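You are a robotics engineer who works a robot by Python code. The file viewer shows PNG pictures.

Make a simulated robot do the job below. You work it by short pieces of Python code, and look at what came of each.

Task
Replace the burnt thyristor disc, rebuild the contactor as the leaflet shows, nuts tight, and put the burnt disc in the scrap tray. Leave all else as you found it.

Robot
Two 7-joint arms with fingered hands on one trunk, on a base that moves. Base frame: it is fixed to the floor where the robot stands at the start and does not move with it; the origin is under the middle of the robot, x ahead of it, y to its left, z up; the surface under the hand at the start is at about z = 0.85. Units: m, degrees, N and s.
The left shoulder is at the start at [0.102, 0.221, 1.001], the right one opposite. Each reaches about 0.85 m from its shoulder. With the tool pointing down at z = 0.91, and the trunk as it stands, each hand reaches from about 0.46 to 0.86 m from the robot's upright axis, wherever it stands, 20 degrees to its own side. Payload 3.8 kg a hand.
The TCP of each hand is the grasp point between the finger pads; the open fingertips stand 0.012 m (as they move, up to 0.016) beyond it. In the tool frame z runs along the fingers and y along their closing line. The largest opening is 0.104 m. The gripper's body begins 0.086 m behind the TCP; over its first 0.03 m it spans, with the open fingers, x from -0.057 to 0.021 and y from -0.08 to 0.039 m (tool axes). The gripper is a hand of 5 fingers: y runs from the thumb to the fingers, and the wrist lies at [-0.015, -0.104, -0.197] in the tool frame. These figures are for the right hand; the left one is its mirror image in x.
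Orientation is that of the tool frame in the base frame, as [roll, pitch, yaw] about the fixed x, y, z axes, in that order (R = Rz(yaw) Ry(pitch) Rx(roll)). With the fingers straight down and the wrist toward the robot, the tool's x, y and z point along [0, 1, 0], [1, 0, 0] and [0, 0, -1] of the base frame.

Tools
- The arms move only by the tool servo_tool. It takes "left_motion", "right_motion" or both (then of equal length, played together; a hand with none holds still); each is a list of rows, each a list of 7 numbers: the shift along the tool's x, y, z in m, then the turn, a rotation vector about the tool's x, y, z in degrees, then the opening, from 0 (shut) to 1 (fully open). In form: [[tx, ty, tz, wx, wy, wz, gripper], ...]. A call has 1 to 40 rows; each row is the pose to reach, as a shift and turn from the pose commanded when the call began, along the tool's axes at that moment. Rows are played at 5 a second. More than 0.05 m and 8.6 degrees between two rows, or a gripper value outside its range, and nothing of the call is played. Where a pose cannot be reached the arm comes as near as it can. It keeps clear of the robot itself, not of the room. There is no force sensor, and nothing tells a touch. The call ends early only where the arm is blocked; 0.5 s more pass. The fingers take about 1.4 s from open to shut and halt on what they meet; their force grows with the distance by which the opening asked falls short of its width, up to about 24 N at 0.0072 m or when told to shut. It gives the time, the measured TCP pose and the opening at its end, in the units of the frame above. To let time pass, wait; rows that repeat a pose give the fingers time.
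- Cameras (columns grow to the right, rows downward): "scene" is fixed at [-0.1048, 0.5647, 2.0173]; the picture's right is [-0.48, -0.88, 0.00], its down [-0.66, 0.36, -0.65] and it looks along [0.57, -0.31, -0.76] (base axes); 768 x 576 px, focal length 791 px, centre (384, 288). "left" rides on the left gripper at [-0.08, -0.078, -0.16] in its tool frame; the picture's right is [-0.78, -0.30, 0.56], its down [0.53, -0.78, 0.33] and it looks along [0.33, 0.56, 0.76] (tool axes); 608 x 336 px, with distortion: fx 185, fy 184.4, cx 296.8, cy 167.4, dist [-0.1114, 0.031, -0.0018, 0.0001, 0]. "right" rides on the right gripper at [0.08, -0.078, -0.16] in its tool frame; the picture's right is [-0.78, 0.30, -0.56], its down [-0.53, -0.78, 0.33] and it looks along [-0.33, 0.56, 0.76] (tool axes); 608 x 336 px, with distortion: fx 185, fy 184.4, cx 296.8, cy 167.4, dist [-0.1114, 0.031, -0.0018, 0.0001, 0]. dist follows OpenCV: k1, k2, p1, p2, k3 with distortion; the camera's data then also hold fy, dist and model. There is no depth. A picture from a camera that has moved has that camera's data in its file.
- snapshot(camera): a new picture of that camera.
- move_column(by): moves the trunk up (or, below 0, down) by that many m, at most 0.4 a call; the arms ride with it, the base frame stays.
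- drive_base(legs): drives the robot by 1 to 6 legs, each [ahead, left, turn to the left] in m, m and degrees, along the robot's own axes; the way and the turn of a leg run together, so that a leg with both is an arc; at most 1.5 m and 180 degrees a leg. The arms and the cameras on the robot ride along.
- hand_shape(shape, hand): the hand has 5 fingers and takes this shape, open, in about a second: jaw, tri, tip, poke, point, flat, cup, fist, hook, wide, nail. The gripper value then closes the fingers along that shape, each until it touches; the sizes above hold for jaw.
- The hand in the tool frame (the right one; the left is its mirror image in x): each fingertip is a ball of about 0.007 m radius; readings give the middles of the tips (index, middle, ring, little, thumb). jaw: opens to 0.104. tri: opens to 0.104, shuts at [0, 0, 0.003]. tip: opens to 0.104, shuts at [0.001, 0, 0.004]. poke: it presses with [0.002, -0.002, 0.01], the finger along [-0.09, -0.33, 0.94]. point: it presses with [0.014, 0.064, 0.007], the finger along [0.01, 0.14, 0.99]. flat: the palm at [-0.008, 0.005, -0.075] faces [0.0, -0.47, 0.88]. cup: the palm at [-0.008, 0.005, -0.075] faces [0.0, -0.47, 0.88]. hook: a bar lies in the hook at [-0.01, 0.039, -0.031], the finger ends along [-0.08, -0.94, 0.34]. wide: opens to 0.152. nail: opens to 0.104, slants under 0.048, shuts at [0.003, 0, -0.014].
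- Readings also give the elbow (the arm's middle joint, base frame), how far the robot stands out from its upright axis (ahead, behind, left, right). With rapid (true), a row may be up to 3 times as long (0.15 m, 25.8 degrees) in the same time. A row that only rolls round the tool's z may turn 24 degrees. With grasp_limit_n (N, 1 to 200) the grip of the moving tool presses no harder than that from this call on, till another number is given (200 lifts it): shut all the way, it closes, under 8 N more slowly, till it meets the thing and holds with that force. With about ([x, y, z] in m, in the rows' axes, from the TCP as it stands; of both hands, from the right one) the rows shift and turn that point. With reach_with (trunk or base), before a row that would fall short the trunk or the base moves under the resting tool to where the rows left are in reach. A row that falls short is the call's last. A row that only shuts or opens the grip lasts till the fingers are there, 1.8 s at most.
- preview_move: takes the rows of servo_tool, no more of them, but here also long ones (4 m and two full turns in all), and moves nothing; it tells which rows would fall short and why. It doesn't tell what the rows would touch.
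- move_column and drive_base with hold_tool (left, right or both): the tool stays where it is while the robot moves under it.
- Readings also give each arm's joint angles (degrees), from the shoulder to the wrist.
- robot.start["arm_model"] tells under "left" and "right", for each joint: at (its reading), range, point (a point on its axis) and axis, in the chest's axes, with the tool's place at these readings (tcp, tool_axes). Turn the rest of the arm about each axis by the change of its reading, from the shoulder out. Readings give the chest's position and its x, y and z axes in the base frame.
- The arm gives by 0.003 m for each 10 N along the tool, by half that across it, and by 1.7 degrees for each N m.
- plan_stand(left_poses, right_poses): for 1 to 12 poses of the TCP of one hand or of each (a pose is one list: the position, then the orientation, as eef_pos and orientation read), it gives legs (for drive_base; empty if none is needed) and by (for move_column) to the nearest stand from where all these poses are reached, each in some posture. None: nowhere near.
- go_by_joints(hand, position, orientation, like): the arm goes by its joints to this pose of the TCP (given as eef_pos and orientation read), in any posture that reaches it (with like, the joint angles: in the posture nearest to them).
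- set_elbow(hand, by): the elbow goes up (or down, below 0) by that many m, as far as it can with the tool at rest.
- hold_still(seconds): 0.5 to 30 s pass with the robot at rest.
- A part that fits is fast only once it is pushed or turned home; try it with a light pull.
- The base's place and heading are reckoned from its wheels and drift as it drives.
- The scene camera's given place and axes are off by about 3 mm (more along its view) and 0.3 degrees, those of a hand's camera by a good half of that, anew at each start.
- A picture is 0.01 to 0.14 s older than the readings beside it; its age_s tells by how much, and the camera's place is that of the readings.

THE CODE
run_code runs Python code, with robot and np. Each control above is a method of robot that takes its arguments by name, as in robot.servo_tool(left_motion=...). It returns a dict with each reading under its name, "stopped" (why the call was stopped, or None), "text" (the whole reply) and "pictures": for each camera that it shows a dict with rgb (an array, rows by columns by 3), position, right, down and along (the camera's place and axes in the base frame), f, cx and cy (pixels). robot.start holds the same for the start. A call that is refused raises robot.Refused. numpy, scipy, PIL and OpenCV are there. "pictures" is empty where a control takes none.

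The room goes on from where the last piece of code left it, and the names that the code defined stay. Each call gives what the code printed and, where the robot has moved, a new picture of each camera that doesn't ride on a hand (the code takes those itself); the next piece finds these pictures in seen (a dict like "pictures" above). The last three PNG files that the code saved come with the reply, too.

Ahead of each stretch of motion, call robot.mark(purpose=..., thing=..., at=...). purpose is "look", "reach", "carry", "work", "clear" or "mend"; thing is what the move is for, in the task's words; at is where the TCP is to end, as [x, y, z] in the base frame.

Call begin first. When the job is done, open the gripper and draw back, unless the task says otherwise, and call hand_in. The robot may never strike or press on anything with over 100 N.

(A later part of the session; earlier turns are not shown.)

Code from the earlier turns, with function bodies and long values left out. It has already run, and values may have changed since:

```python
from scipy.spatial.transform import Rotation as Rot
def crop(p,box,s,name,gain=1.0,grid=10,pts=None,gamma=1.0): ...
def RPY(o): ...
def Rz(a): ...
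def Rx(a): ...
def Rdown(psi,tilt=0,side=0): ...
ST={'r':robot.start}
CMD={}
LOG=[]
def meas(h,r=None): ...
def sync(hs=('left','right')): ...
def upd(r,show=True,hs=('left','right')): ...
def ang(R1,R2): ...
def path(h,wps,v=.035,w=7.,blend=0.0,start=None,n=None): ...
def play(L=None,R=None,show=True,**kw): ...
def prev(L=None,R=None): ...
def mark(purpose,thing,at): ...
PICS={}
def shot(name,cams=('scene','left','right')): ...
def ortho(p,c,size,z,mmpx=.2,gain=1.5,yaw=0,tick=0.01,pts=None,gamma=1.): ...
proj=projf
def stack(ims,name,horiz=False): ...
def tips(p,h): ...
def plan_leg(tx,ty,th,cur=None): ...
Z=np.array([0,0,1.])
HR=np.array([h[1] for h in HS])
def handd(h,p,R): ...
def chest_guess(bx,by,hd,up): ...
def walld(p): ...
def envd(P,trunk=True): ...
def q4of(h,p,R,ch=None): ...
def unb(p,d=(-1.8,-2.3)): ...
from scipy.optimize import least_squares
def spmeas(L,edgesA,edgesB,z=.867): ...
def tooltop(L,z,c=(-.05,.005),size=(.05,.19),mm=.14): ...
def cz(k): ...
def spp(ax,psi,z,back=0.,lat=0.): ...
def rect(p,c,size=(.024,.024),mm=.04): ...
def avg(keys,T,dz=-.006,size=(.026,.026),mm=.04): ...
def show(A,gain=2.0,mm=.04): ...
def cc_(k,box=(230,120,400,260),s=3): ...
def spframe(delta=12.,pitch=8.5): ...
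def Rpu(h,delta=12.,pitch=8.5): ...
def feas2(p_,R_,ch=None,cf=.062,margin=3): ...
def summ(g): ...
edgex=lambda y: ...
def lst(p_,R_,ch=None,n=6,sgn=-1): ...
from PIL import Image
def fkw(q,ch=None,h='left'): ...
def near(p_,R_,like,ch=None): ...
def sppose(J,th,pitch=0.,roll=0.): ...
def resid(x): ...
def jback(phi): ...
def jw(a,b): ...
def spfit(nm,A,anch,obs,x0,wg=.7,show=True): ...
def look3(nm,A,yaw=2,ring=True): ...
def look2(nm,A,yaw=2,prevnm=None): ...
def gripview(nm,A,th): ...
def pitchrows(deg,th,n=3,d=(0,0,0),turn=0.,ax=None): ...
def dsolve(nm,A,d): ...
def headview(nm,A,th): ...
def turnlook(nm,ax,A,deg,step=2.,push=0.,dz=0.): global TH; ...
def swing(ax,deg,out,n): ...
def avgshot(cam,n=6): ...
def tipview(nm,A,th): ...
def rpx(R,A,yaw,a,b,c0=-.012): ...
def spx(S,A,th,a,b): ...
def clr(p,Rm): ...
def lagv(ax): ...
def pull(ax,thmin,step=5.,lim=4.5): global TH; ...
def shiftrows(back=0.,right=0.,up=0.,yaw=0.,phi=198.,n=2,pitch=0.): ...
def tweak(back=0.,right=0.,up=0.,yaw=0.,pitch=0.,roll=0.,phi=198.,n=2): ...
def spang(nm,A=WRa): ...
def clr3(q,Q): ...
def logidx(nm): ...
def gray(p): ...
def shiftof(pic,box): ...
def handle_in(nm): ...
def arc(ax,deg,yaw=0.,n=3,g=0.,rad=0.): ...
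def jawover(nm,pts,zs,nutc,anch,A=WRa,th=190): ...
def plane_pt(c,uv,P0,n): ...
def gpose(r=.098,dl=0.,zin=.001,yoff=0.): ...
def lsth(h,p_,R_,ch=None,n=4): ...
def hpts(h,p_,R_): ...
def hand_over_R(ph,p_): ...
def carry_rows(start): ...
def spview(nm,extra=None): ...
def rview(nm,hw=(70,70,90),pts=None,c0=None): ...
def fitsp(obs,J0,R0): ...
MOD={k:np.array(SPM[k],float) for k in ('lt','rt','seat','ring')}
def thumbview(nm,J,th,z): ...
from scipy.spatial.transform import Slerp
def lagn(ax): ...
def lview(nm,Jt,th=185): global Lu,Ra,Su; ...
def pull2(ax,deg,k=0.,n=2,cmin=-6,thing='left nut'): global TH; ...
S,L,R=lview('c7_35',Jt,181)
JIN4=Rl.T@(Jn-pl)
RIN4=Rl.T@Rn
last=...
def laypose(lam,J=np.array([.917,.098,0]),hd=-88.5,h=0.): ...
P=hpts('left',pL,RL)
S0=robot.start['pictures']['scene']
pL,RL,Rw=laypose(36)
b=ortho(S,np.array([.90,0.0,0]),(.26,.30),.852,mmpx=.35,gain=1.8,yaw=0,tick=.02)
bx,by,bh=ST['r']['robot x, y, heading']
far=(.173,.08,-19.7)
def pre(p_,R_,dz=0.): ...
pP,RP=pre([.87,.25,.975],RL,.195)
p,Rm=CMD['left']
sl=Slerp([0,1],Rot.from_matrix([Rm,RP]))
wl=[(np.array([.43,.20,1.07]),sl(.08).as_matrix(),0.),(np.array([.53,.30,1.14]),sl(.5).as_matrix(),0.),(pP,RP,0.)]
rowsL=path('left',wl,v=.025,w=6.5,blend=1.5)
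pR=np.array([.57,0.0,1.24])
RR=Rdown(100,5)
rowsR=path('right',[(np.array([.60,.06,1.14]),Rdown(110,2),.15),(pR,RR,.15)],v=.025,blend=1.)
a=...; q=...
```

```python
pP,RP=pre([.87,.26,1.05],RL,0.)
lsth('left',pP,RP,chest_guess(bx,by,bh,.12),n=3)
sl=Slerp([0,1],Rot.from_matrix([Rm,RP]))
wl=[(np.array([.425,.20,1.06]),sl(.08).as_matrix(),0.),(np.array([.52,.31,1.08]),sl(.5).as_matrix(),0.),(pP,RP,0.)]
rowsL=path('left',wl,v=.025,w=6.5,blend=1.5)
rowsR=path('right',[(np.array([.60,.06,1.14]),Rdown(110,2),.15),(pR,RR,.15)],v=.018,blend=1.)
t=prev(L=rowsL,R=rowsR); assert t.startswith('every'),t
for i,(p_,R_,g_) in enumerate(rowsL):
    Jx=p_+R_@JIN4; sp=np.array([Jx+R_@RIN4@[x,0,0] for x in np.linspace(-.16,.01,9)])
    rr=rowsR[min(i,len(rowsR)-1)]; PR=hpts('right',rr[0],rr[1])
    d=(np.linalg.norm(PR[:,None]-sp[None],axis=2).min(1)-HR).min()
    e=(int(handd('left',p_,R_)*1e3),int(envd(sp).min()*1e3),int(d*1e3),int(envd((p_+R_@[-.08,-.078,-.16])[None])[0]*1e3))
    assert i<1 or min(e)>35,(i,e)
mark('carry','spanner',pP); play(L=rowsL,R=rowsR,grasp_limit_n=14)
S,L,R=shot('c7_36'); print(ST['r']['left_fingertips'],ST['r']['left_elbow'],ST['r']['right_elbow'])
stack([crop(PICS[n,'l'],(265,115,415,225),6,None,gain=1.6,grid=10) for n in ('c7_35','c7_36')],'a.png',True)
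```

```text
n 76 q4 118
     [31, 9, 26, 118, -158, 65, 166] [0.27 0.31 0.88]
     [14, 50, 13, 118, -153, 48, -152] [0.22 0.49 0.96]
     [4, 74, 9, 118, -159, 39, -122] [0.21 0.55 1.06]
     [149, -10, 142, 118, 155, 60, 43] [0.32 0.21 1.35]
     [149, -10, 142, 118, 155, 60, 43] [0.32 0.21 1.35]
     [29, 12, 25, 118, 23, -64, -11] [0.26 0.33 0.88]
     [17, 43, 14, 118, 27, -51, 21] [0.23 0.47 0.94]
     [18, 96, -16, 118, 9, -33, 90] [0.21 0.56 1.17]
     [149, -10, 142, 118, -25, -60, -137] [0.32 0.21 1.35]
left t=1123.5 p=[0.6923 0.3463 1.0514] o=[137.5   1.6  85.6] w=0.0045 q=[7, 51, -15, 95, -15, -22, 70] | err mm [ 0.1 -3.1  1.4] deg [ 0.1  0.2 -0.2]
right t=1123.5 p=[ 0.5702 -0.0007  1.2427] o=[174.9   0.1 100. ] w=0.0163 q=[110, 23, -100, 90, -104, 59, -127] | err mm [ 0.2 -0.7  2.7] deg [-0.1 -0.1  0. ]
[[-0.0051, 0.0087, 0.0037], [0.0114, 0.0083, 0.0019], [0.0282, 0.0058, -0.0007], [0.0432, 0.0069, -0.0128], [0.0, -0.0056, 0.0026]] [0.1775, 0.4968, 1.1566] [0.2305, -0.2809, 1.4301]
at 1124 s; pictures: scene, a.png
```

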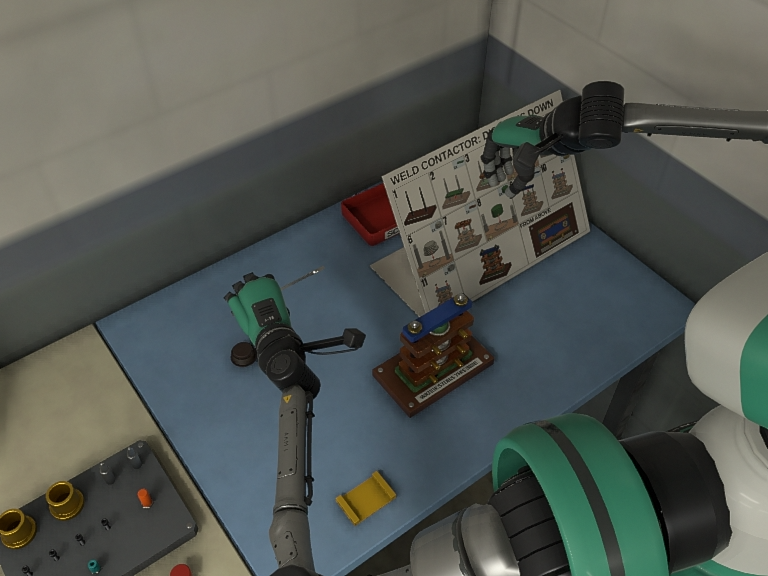

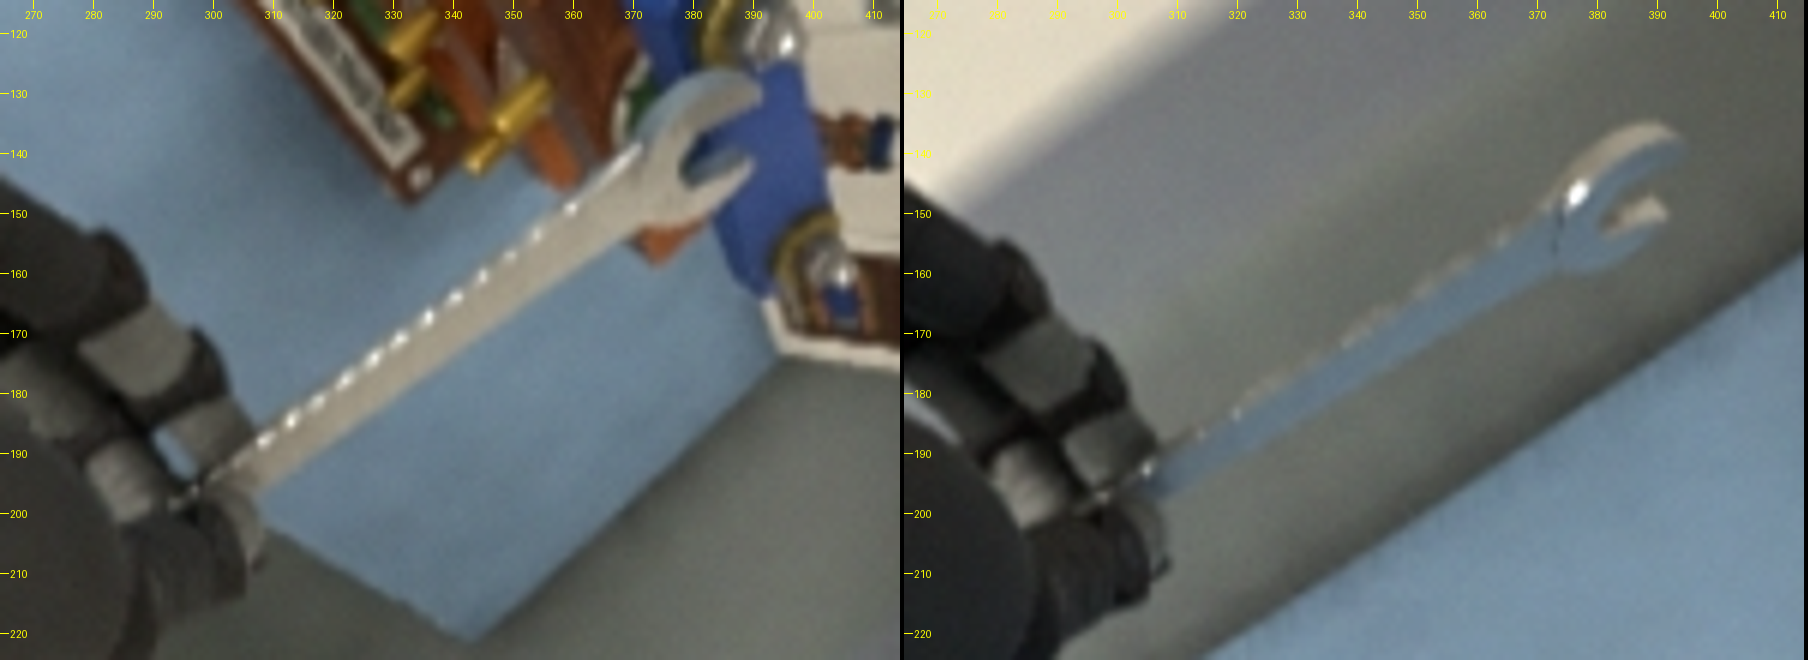

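```python
mark('carry','spanner',CMD['left'][0])
r=robot.move_column(by=-0.19,hold_tool='both'); upd(r); print(r['text'][:200]); sync()
print(r['chest position'],r['trunk travel left (down, up)'],r['left_elbow'],r['right_elbow'],r['left_fingertips'])
def post(p_):
    bx,by,bh=ST['r']['robot x, y, heading']; rel=Rz(-bh)@(np.array(p_)-[bx,by,0]); return Rz(far[2])@rel+[far[0],far[1],0]
print(post(r['left_elbow']),post(r['right_elbow']),walld(post(r['right_elbow'])),post(r['left_eef_pos']),post(r['right_eef_pos']))
S,L,R=shot('c7_37')
stack([crop(PICS[n,'l'],(265,115,415,225),6,None,gain=1.6,grid=10) for n in ('c7_36','c7_37')],'a.png',True)
```

```text
left t=1127.0 p=[0.6922 0.347  1.0524] o=[137.5   1.7  85.8] w=0.0045 q=[2, 86, 6, 117, 16, -36, 75] | err mm [-0.  -2.4  2.4] deg [ 0.   0.2 -0. ]
right t=1127.0 p=[ 0.5701 -0.0009  1.2441] o=[174.9   0.1 100. ] w=0.0163 q=[132, 18, -86, 77, -88, 78, -139] | err mm [ 0.1 -0.9  4.1] deg [-0.1 -0.1  0. ]
time_s: 1127.0
left_eef_pos: [0.6922, 0.347, 1.0524]
left_orientation: [137.5, 1.7, 85.8]
left_gripper_width: 0.0045
left_shape: jaw
left_fingertips: [[-0.0051, 0.0087, 0.0037], [0.0114, 0.0083, 0.001
[0.0392, 0.0749, 1.1483] [-0.221, 0.236] [0.2085, 0.5619, 1.1209] [0.2471, -0.2593, 1.3058] [[-0.0051, 0.0087, 0.0037], [0.0114, 0.0083, 0.0019], [0.0282, 0.0058, -0.0007], [0.0432, 0.0069, -0.0128], [0.0, -0.0056, 0.0026]]
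[0.4201 0.537  1.1209] [ 0.3454 -0.2817  1.3058] 0.16007825165553222 [0.8696 0.2576 1.0524] [ 0.7009 -0.0702  1.2441]
at 1127 s; pictures: scene, a.png
```

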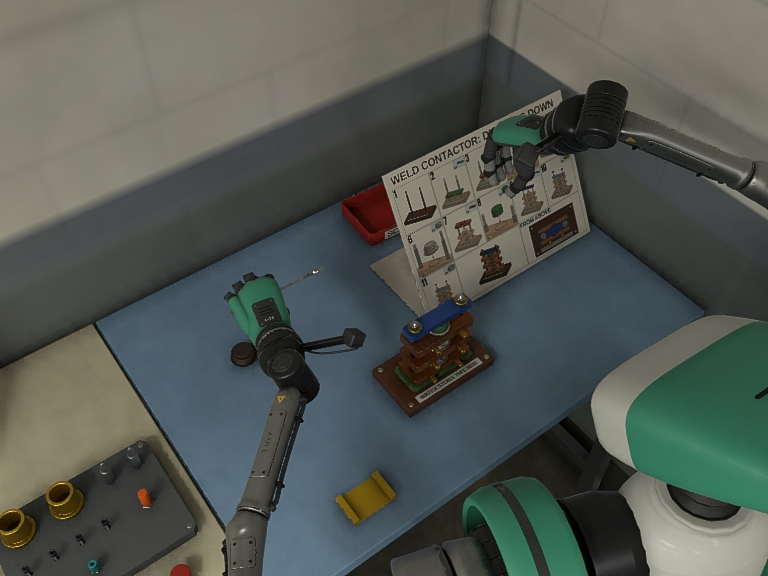

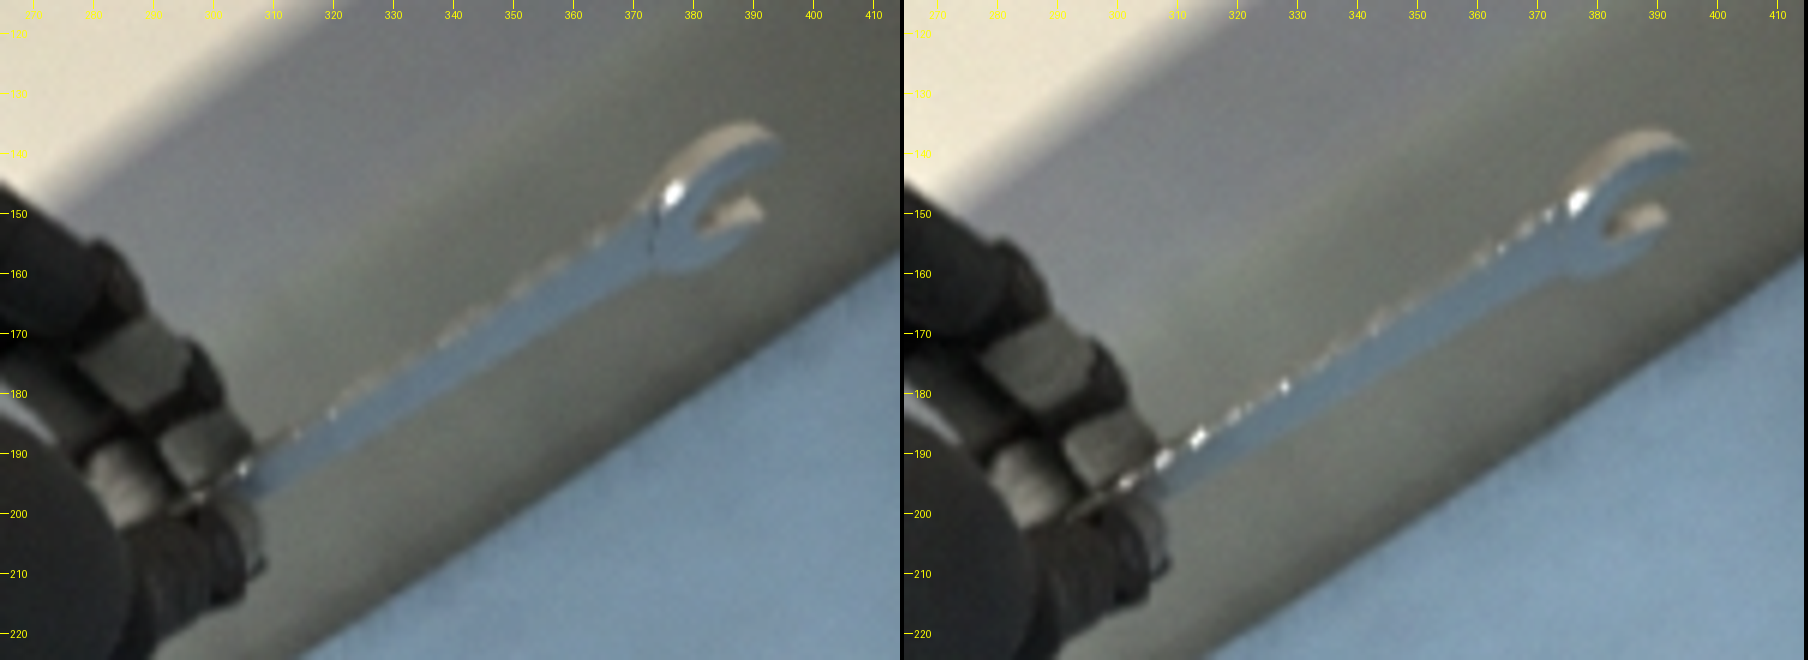

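```python
leg=plan_leg(*far); print(leg)
mark('carry','spanner',post(CMD['left'][0]))
r=robot.drive_base(legs=[leg]); upd(r); sync()
print(r['robot x, y, heading'],r['chest position'],r['left_elbow'],r['right_elbow'],r['left_fingertips'])
S,L,R=shot('c7_38')
stack([crop(PICS[n,'l'],(265,115,415,225),6,None,gain=1.6,grid=10) for n in ('c7_37','c7_38')],'a.png',True)
Image.fromarray(np.concatenate([L['rgb'],R['rgb']],0)).resize((1216,1344)).save('b.png')
```

```text
[0.13973834144277422, 0.04429750261275057, -7.899999999999999]
left t=1129.4 p=[0.8684 0.2592 1.0516] o=[137.4   1.8  78.1] w=0.0052 q=[1, 86, 6, 117, 16, -36, 74] | err mm [176.2 -87.8  -0.8] deg [-0.1 -0.1 -7.7]
right t=1129.4 p=[ 0.7028 -0.0676  1.244 ] o=[174.9   0.1  92.3] w=0.0163 q=[132, 18, -86, 77, -88, 78, -139] | err mm [132.7 -66.7  -0.1] deg [-0.   0.  -7.7]
[0.1752, 0.0787, -19.8] [0.1845, 0.0762, 1.1473] [0.4216, 0.5367, 1.1187] [0.3512, -0.2842, 1.3041] [[-0.0051, 0.0087, 0.0037], [0.0112, 0.0073, 0.0012], [0.0275, 0.0053, 0.0016], [0.0432, 0.0069, -0.0128], [0.0, -0.0056, 0.0026]]
at 1129 s; pictures: scene, a.png, b.png
```

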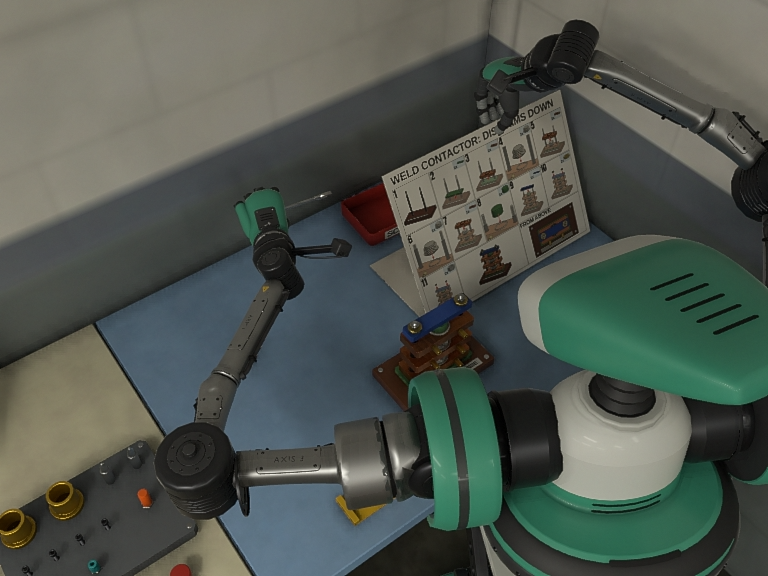

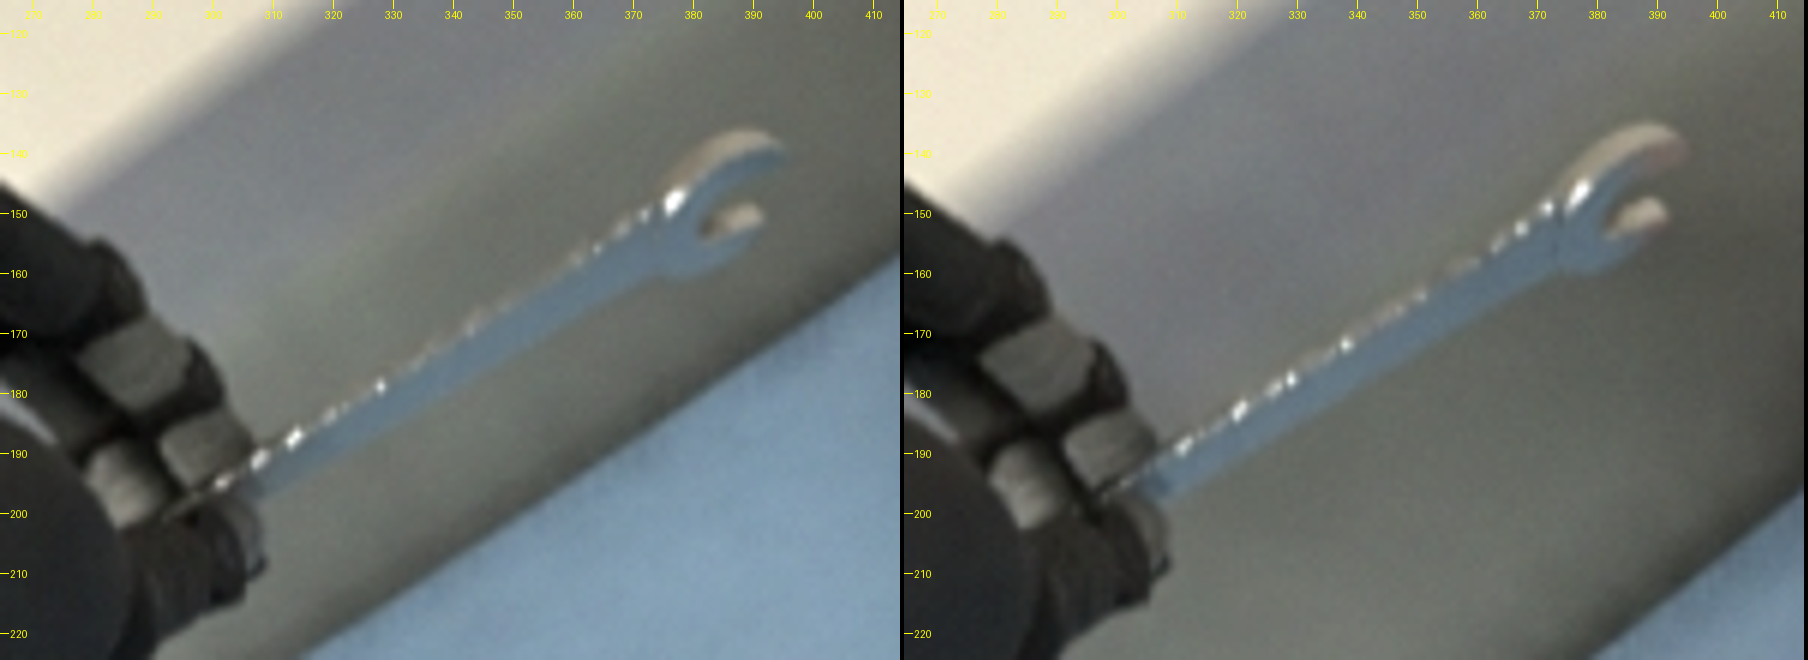

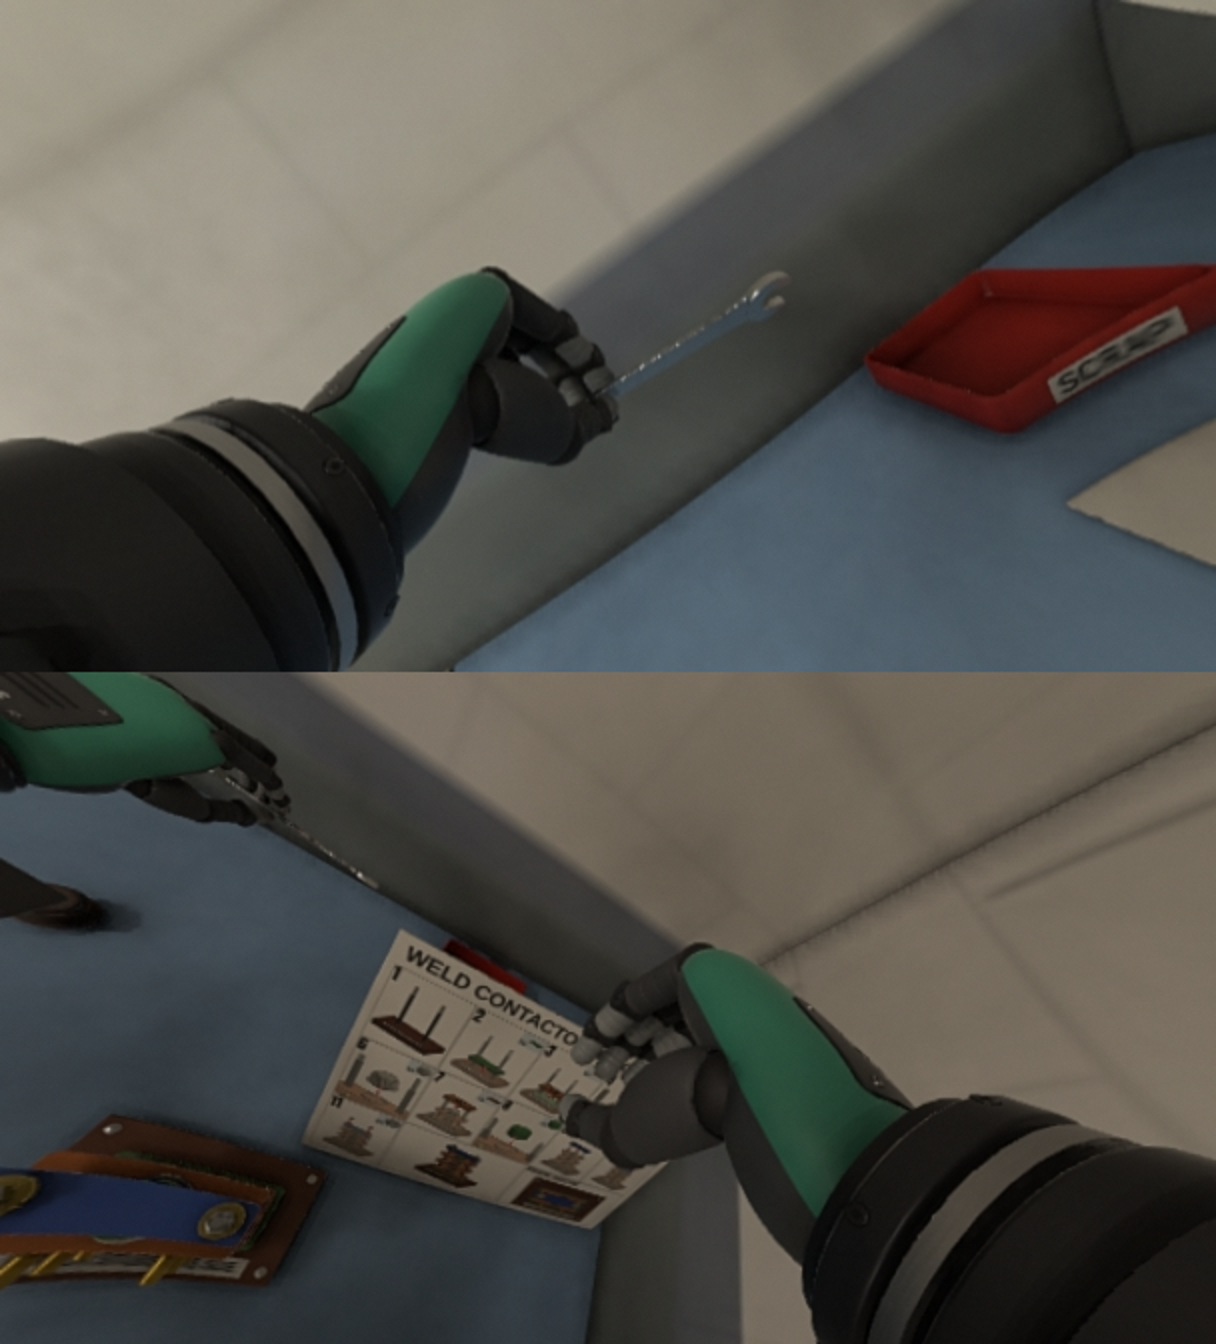

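```python
pl,Rl=meas('left'); Su=unb(S,(-.5,-.9)); Lu=unb(L)
# in-hand pose: pivot about the pinch, fitted to the left picture and the scene
Pp=JIN4+RIN4@[-.1085,0,0]
def inh(x):
    Q=RIN4@Rot.from_rotvec(x[:3]).as_matrix(); return Pp+Q@[.1085,0,0],Q
L35=unb(PICS['c7_35','l']); st=PICS['c7_35','l']['state']; p35,R35=np.array(st['left_eef_pos']),RPY(st['left_orientation'])
o35={'lt':(391.5,131.8),'rt':(390,141),'seat':(378,141.5)}; o38={'lt':(395,140.5),'rt':(392,150.5),'seat':(381.3,151)}
bias={k:np.array(o35[k])-proj(L35,p35+R35@(JIN4+RIN4@MOD[k]))[0] for k in o35}
def res(x):
    Jx,Q=inh(x); return np.concatenate([proj(Lu,pl+Rl@(Jx+Q@MOD[k]))[0]+bias[k]-o38[k] for k in o38]+[x*3])
f=least_squares(res,np.zeros(3)); print(np.degrees(f.x),f.fun.round(1))
J5,R5=inh(f.x); print(J5, pl+Rl@J5, Rl@R5)
pts=np.array([pl+Rl@(J5+R5@m) for m in (MOD['lt'],MOD['rt'],[0,0,0],[-.04,0,0],[-.08,0,0])]+list(tips(L,'left')))
a=crop(Su,(230,170,350,240),8,None,gain=1.8,grid=10,pts=proj(Su,pts))
b=crop(R,(90,30,210,120),7,None,gain=1.8,grid=10,pts=proj(R,pts))
stack([a,b],'a.png',True)
tr=np.array([[.887,.051,.8514],[.888,.051,.885],[1.0,.06,.885],[.843,.078,.8514]])
stack([crop(Lu,(420,120,608,270),6,None,gain=1.8,grid=10,pts=proj(Lu,tr)),crop(Su,(330,180,400,280),9,None,gain=1.8,grid=10,pts=proj(Su,tr))],'b.png',True)
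```

```text
[ 0.3125 -2.2017 -5.168 ] [-0.   1.1  0.3 -0.1 -0.2 -1.2  0.  -0.1 -0.3]
[-0.1023  0.0159  0.033 ] [0.8806 0.1517 1.0413] [[ 0.0515 -0.5868 -0.8081]
 [-0.9942 -0.1063  0.0138]
 [-0.094   0.8027 -0.5889]]
at 1129 s; pictures: a.png, b.png
```

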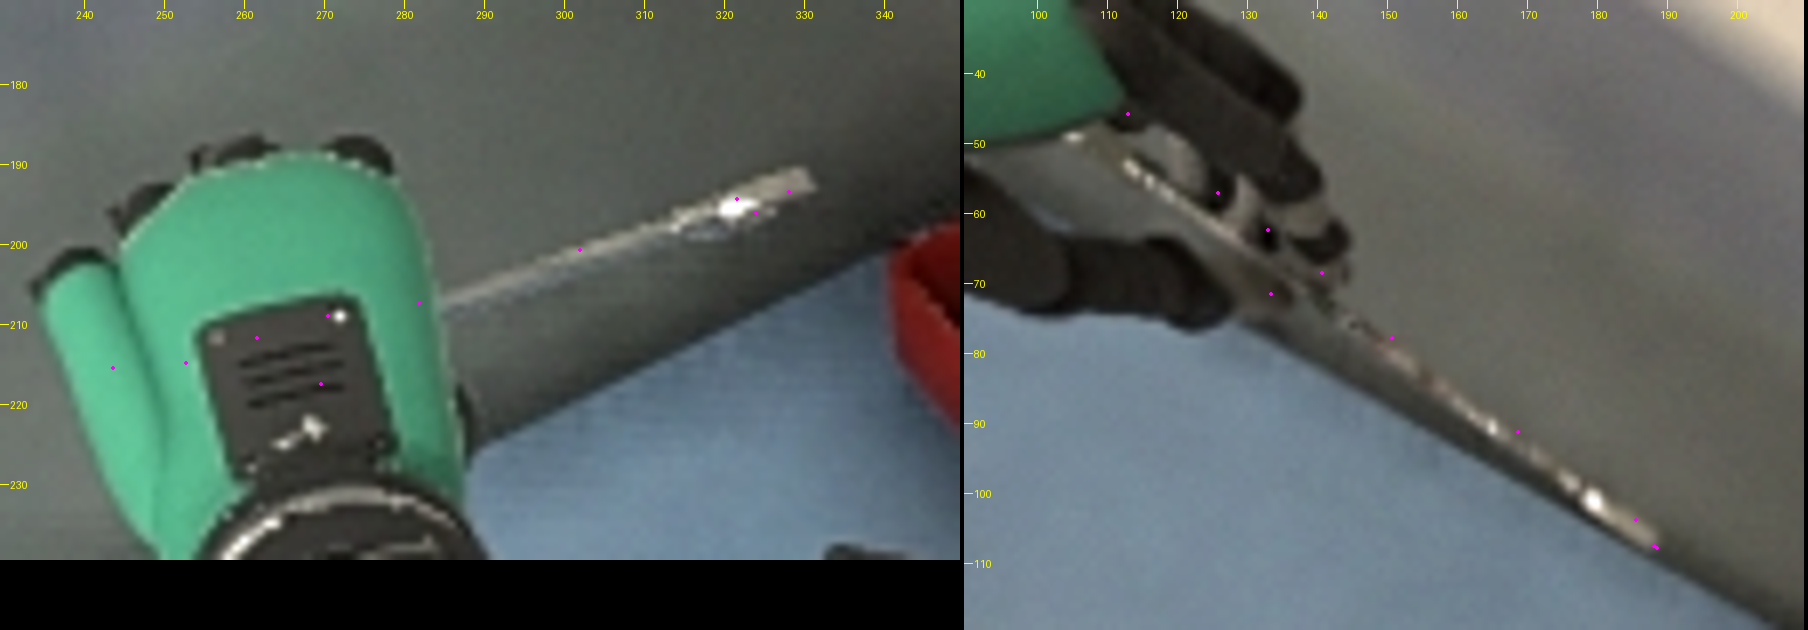

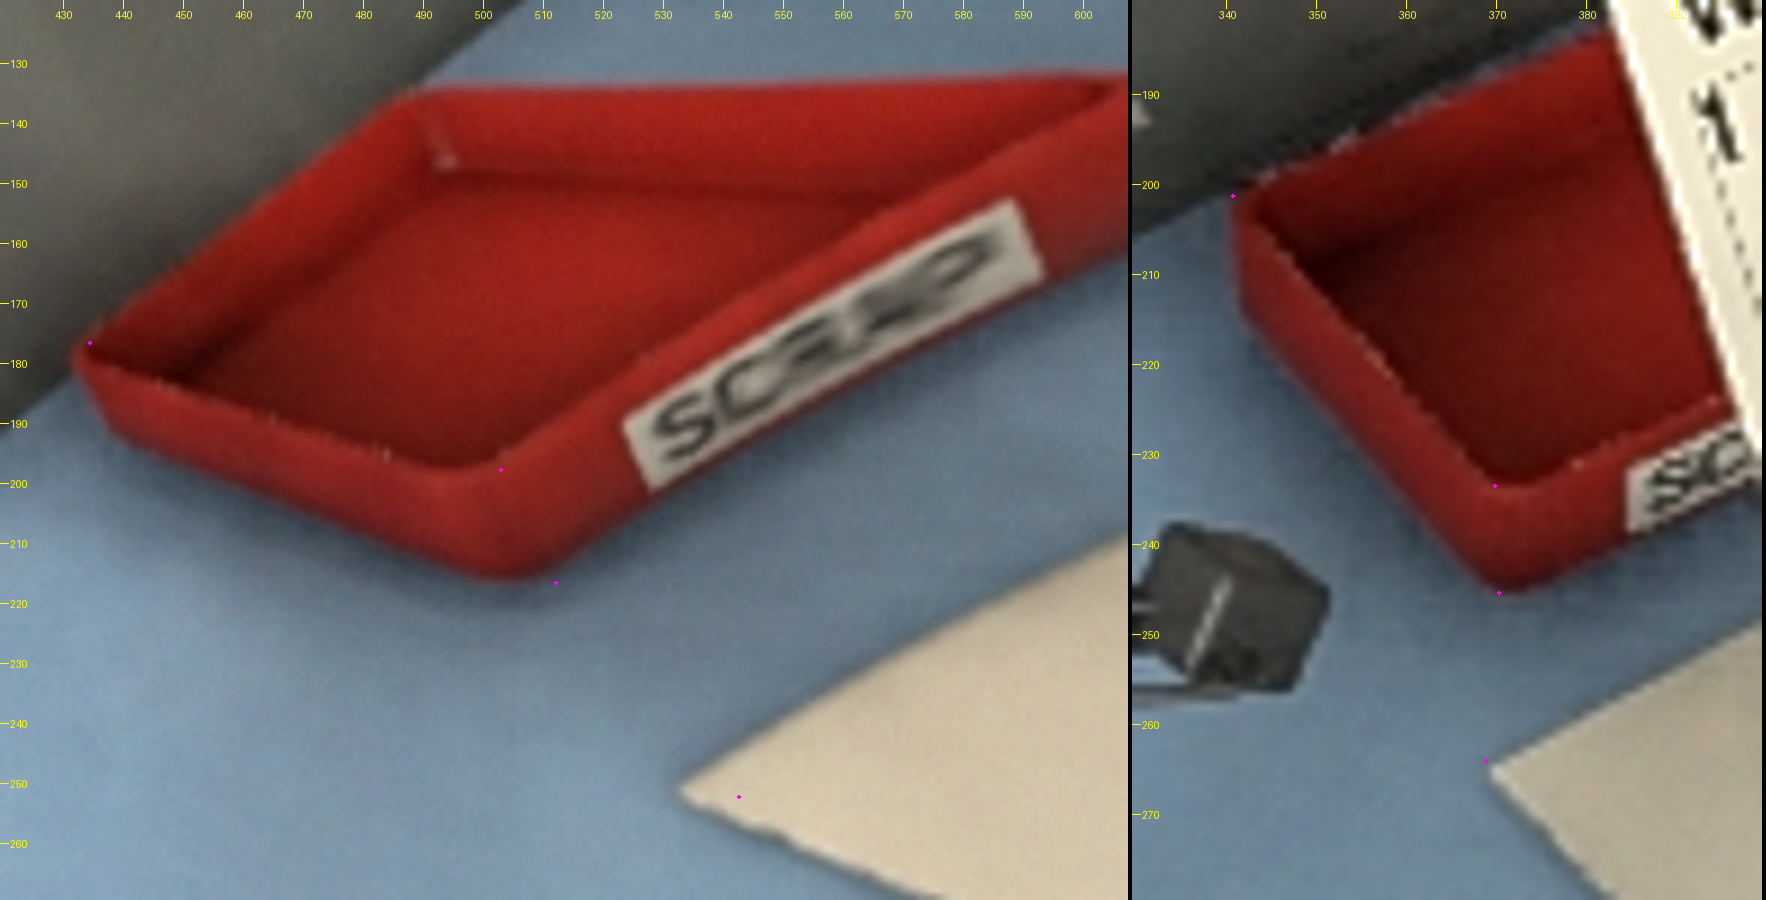

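```python
JIN4,RIN4=J5,R5
pL,RL,Rw=laypose(37,J=np.array([.917,.103,0]))
print(pL,Rot.from_matrix(RL).as_euler('xyz',degrees=True))
P=hpts('left',pL,RL); print(np.round((P[:,2]-HR-.8514)*1e3), (pL+RL@[-.08,-.078,-.16]))
rowsL=path('left',[(pL+[-.003,.012,.06],RL,0.),(pL+[0,0,.012],RL,0.,.016)],v=.028,blend=1.)
t=prev(L=rowsL); assert t.startswith('every'),t
q=np.array(ST['r']['left_joint angles'])
for p_,R_,g_ in rowsL[::2]+rowsL[-1:]:
    a=near(p_,R_,q); q=a[0]; print(p_.round(3),q.round().astype(int).tolist(),a[2].round(2))
mark('carry','spanner',pL)
play(L=rowsL[:6]); print(ST['r']['left_elbow'])
if ST['r']['left_elbow'][2]>1.03:
    play(L=rowsL[6:]); print(ST['r']['left_elbow'])
S,L,R=shot('c7_39'); print(ST['r']['left_fingertips'])
stack([crop(L,(220,100,480,270),5,None,gain=1.6,grid=10),crop(S,(240,200,380,300),4.5,None,gain=1.8,grid=10)],'a.png',True)
```

```text
[0.9076 0.2113 0.8652] [135.2909   6.8208  76.4418]
[11.  7.  6. 13.  1.  6. 17. 42. 30. 31. 18. 54. 31. 53. 80. 29. 51. 78. 27. 49. 76. 25. 47. 74.] [0.7273 0.1802 0.9331]
[0.872 0.256 1.039] [10, 82, -3, 116, 14, -36, 74] [0.42 0.53 1.1 ]
[0.887 0.241 0.987] [17, 71, -13, 111, 4, -33, 73] [0.43 0.51 1.05]
[0.901 0.227 0.937] [18, 60, -15, 104, -4, -28, 71] [0.43 0.49 0.99]
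[0.906 0.217 0.9  ] [18, 53, -16, 100, -10, -25, 72] [0.43 0.47 0.97]
[0.908 0.211 0.877] [18, 49, -16, 97, -15, -23, 73] [0.42 0.45 0.95]
[0.908 0.211 0.877] [18, 49, -16, 97, -15, -23, 73] [0.42 0.45 0.95]
left t=1131.6 p=[0.9056 0.2206 0.9172] o=[135.4   6.4  76.3] w=0.0053 q=[18, 55, -15, 102, -6, -26, 69] | err mm [ 0.9 -0.5  0.8] deg [ 0.4 -0.  -0.2]
[0.4312, 0.4744, 0.974]
[[-0.0051, 0.0087, 0.0037], [0.0112, 0.0073, 0.0012], [0.0275, 0.0053, 0.0016], [0.0432, 0.0069, -0.0128], [-0.0008, -0.0055, 0.0023]]
Traceback (most recent call last):
  File "code608", line 15, in <module>
    stack([crop(L,(220,100,480,270),5,None,gain=1.6,grid=10),crop(S,(240,200,380,300),4.5,None,gain=1.8,grid=10)],'a.png',True)
                                                             ~~~~^^^^^^^^^^^^^^^^^^^^^^^^^^^^^^^^^^^^^^^^^^^^^^^
  File "code2", line 37, in crop
    im=Image.fromarray(a).crop(box).resize(((box[2]-box[0])*s,(box[3]-box[1])*s),Image.BICUBIC)
TypeError: 'float' object cannot be interpreted as an integer
at 1132 s; pictures: scene
```

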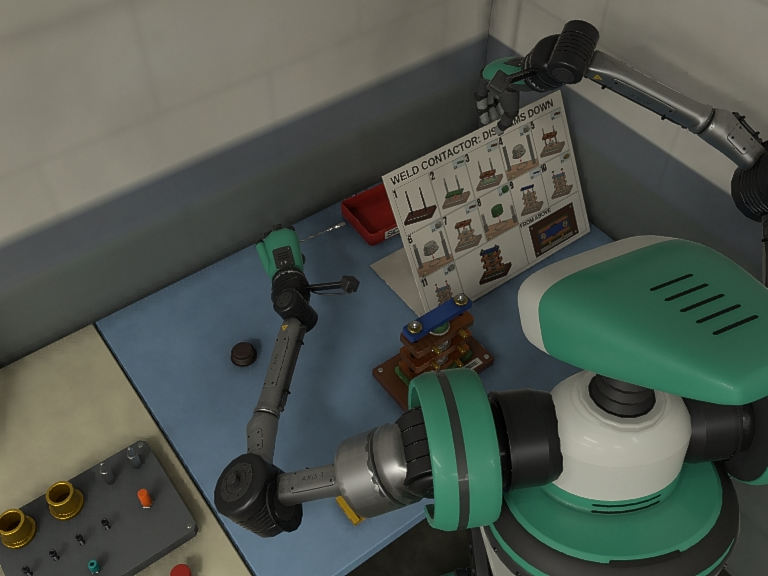

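```python
mark('carry','spanner',CMD['left'][0])
r=robot.set_elbow(hand='left',by=0.09); upd(r,True,('left',)); print(r['left_elbow'])
rowsL=path('left',[(pL+[0,0,.008],RL,0.)],v=.016)
t=prev(L=rowsL); assert t.startswith('every'),t
mark('carry','spanner',pL); play(L=rowsL); print(ST['r']['left_elbow'])
S,L,R=shot('c7_40'); print(ST['r']['left_fingertips'])
stack([crop(L,(220,100,480,270),5,None,gain=1.6,grid=10),crop(S,(250,200,380,300),5,None,gain=1.8,grid=10)],'a.png',True)
```

```text
left t=1133.0 p=[0.9058 0.2209 0.9173] o=[135.3   6.8  76.4] w=0.0053 q=[45, 73, -54, 102, -23, -31, 108] | err mm [ 1.1 -0.2  0.9] deg [-0.  -0.  -0.1]
[0.4635, 0.5022, 1.0644]
left t=1134.3 p=[0.9091 0.2122 0.8724] o=[135.5   6.7  76.4] w=0.0047 q=[41, 67, -53, 96, -32, -30, 113] | err mm [ 1.5  0.9 -0.8] deg [ 0.2  0.2 -0.1]
[0.4689, 0.4855, 1.0363]
[[-0.0063, 0.0094, 0.0031], [0.011, 0.0072, 0.0033], [0.0281, 0.0053, 0.0001], [0.0432, 0.0069, -0.0128], [-0.0008, -0.0055, 0.0023]]
at 1134 s; pictures: scene, a.png
```

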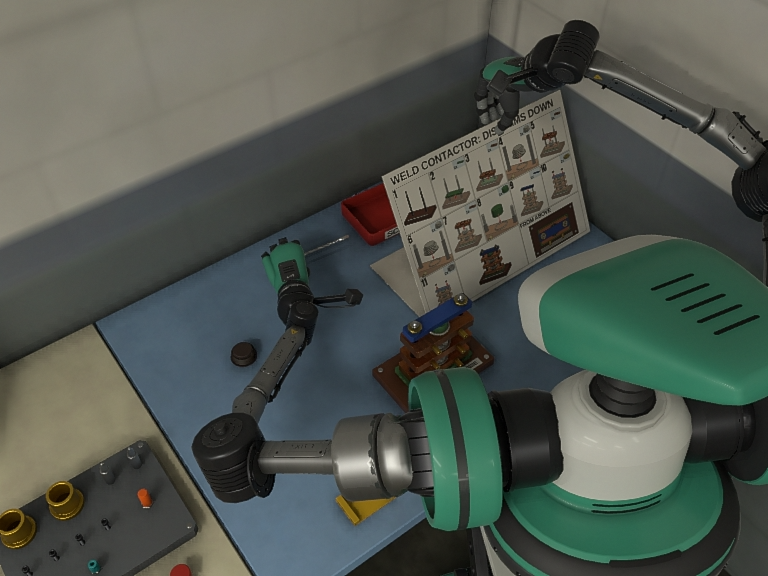

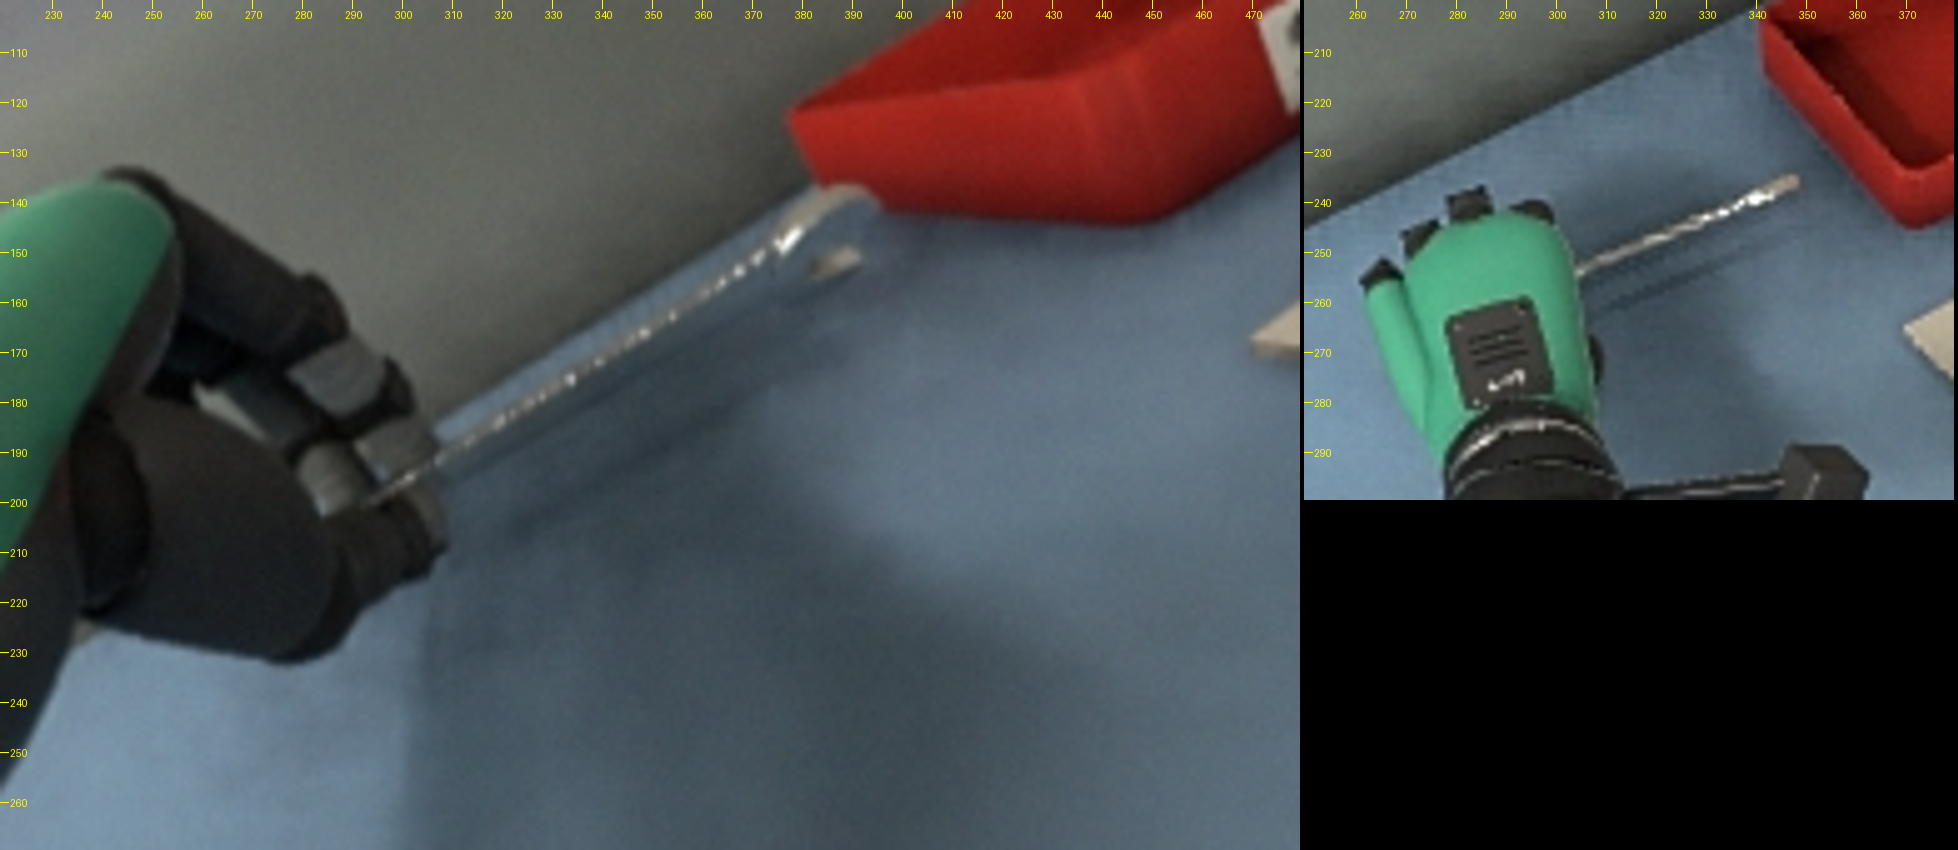

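```python
rows=[(pL+[0,0,.003],RL,0.),(pL+[0,0,-.001],RL,0.)]
mark('carry','spanner',pL); play(L=rows)
S,L,R=shot('c7_41'); print(ST['r']['left_fingertips'],tips(L,'left'))
stack([crop(PICS[n,'l'],(265,115,415,245),6,None,gain=1.8,grid=10) for n in ('c7_40','c7_41')],'a.png',True)
```

```text
left t=1134.9 p=[0.9067 0.2127 0.8641] o=[135.5   6.8  76.3] w=0.0047 q=[39, 66, -53, 95, -34, -30, 115] | err mm [-0.9  1.4 -0.1] deg [ 0.1  0.2 -0.2]
[[-0.0063, 0.0094, 0.0031], [0.011, 0.0072, 0.0033], [0.0281, 0.0053, 0.0001], [0.0432, 0.0069, -0.0128], [-0.0008, -0.0055, 0.0023]] [[0.914  0.205  0.8692]
 [0.9166 0.2219 0.8655]
 [0.9172 0.2393 0.8644]
 [0.9133 0.2569 0.8729]
 [0.9041 0.2118 0.8587]]
at 1135 s; pictures: scene, a.png
```

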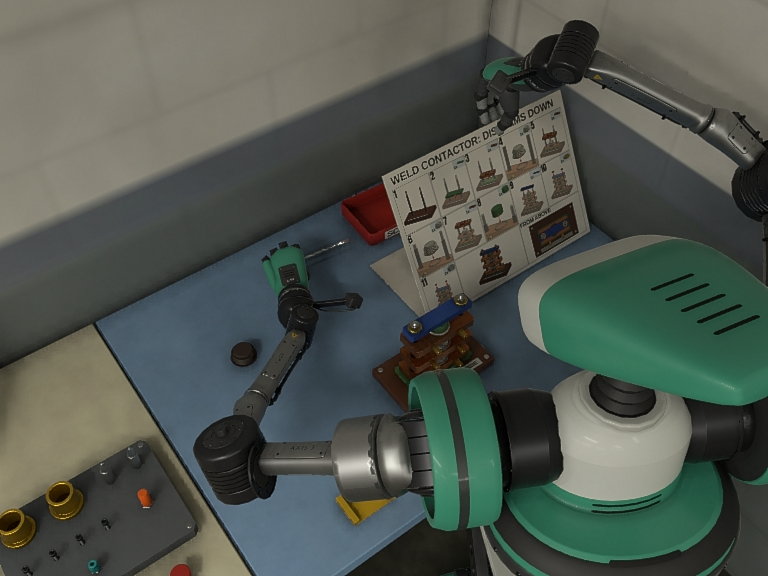

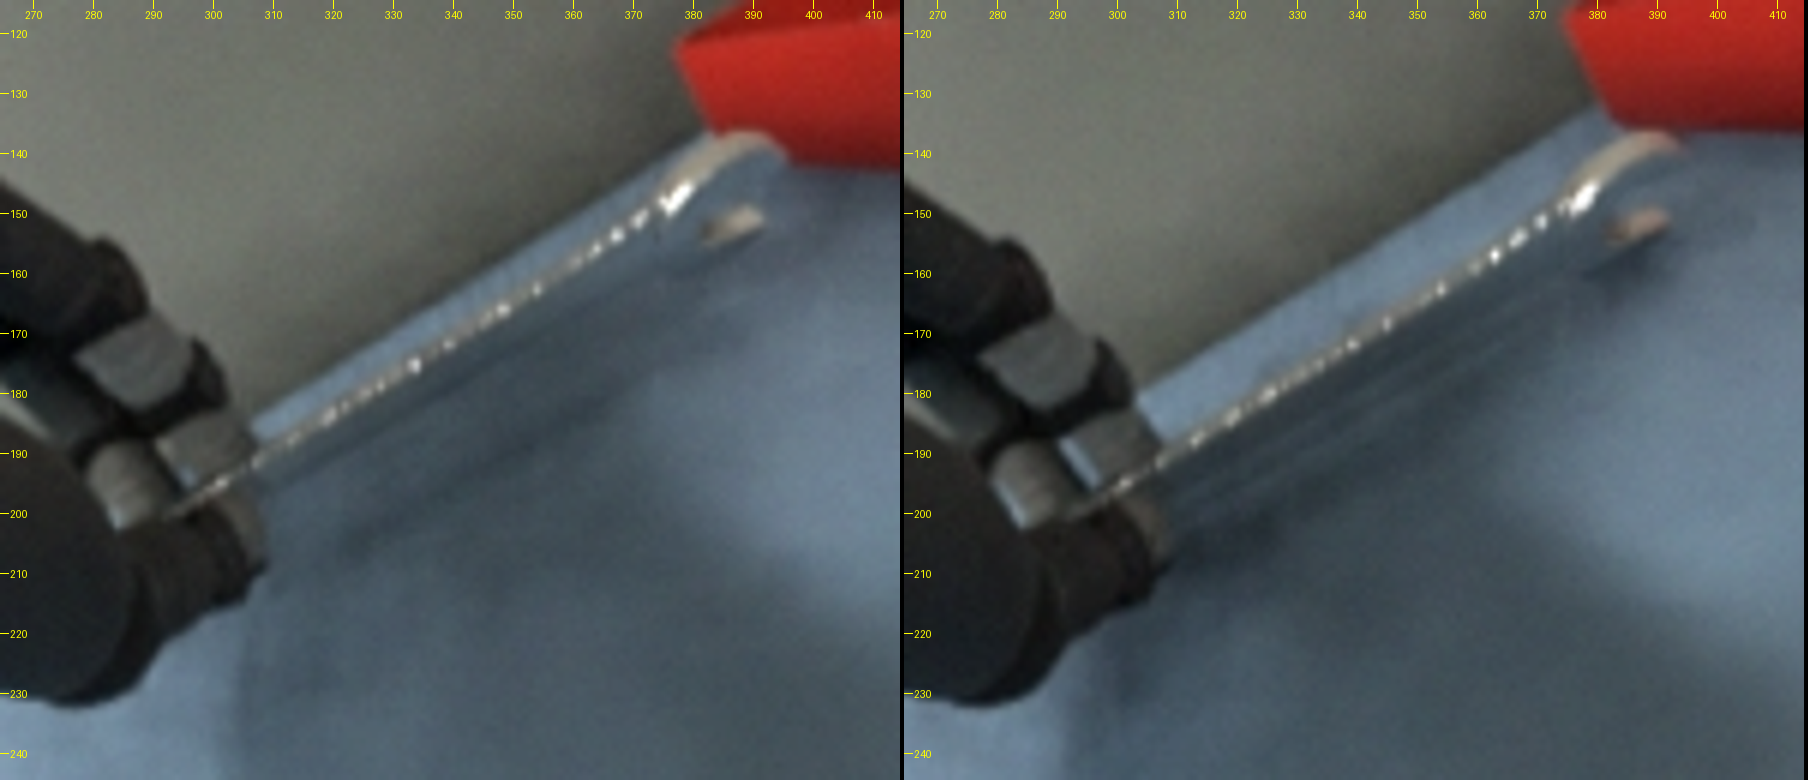

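```python
p,Rm=CMD['left']
rows=[(p+d,Rm,g) for d,g in (([0,0,.002],.075),([-.001,0,.0065],.14),([-.007,0,.009],.18),([-.015,0,.012],.2),([-.025,.001,.02],.2),([-.037,.006,.04],.22),([-.052,.02,.06],.25))]
t=prev(L=rows); assert t.startswith('every'),t
mark('clear','spanner',rows[-1][0]); play(L=rows); print(ST['r']['left_elbow'])
S,L,R=shot('c7_42')
stack([crop(L,(280,110,520,290),5,None,gain=1.6,grid=10),crop(S,(250,200,380,300),5,None,gain=1.8,grid=10)],'a.png',True)
a=ortho(S0,np.array([.91,.17,0]),(.10,.24),.855,mmpx=.25,gain=1.8,yaw=0,tick=.01); b=ortho(S,np.array([.91,.17,0]),(.10,.24),.855,mmpx=.25,gain=1.8,yaw=0,tick=.01); c=ortho(L,np.array([.91,.175,0]),(.10,.24),.855,mmpx=.25,gain=1.8,yaw=0,tick=.01); stack([a,b,c],'b.png',False)
```

```text
left t=1136.9 p=[0.8555 0.2308 0.9235] o=[135.3   6.8  76.3] w=0.0250 q=[36, 82, -50, 113, -26, -36, 115] | err mm [-0.1 -0.5 -0.7] deg [ 0.   0.  -0.1]
[0.4341, 0.5272, 1.0955]
at 1137 s; pictures: scene, a.png, b.png
```

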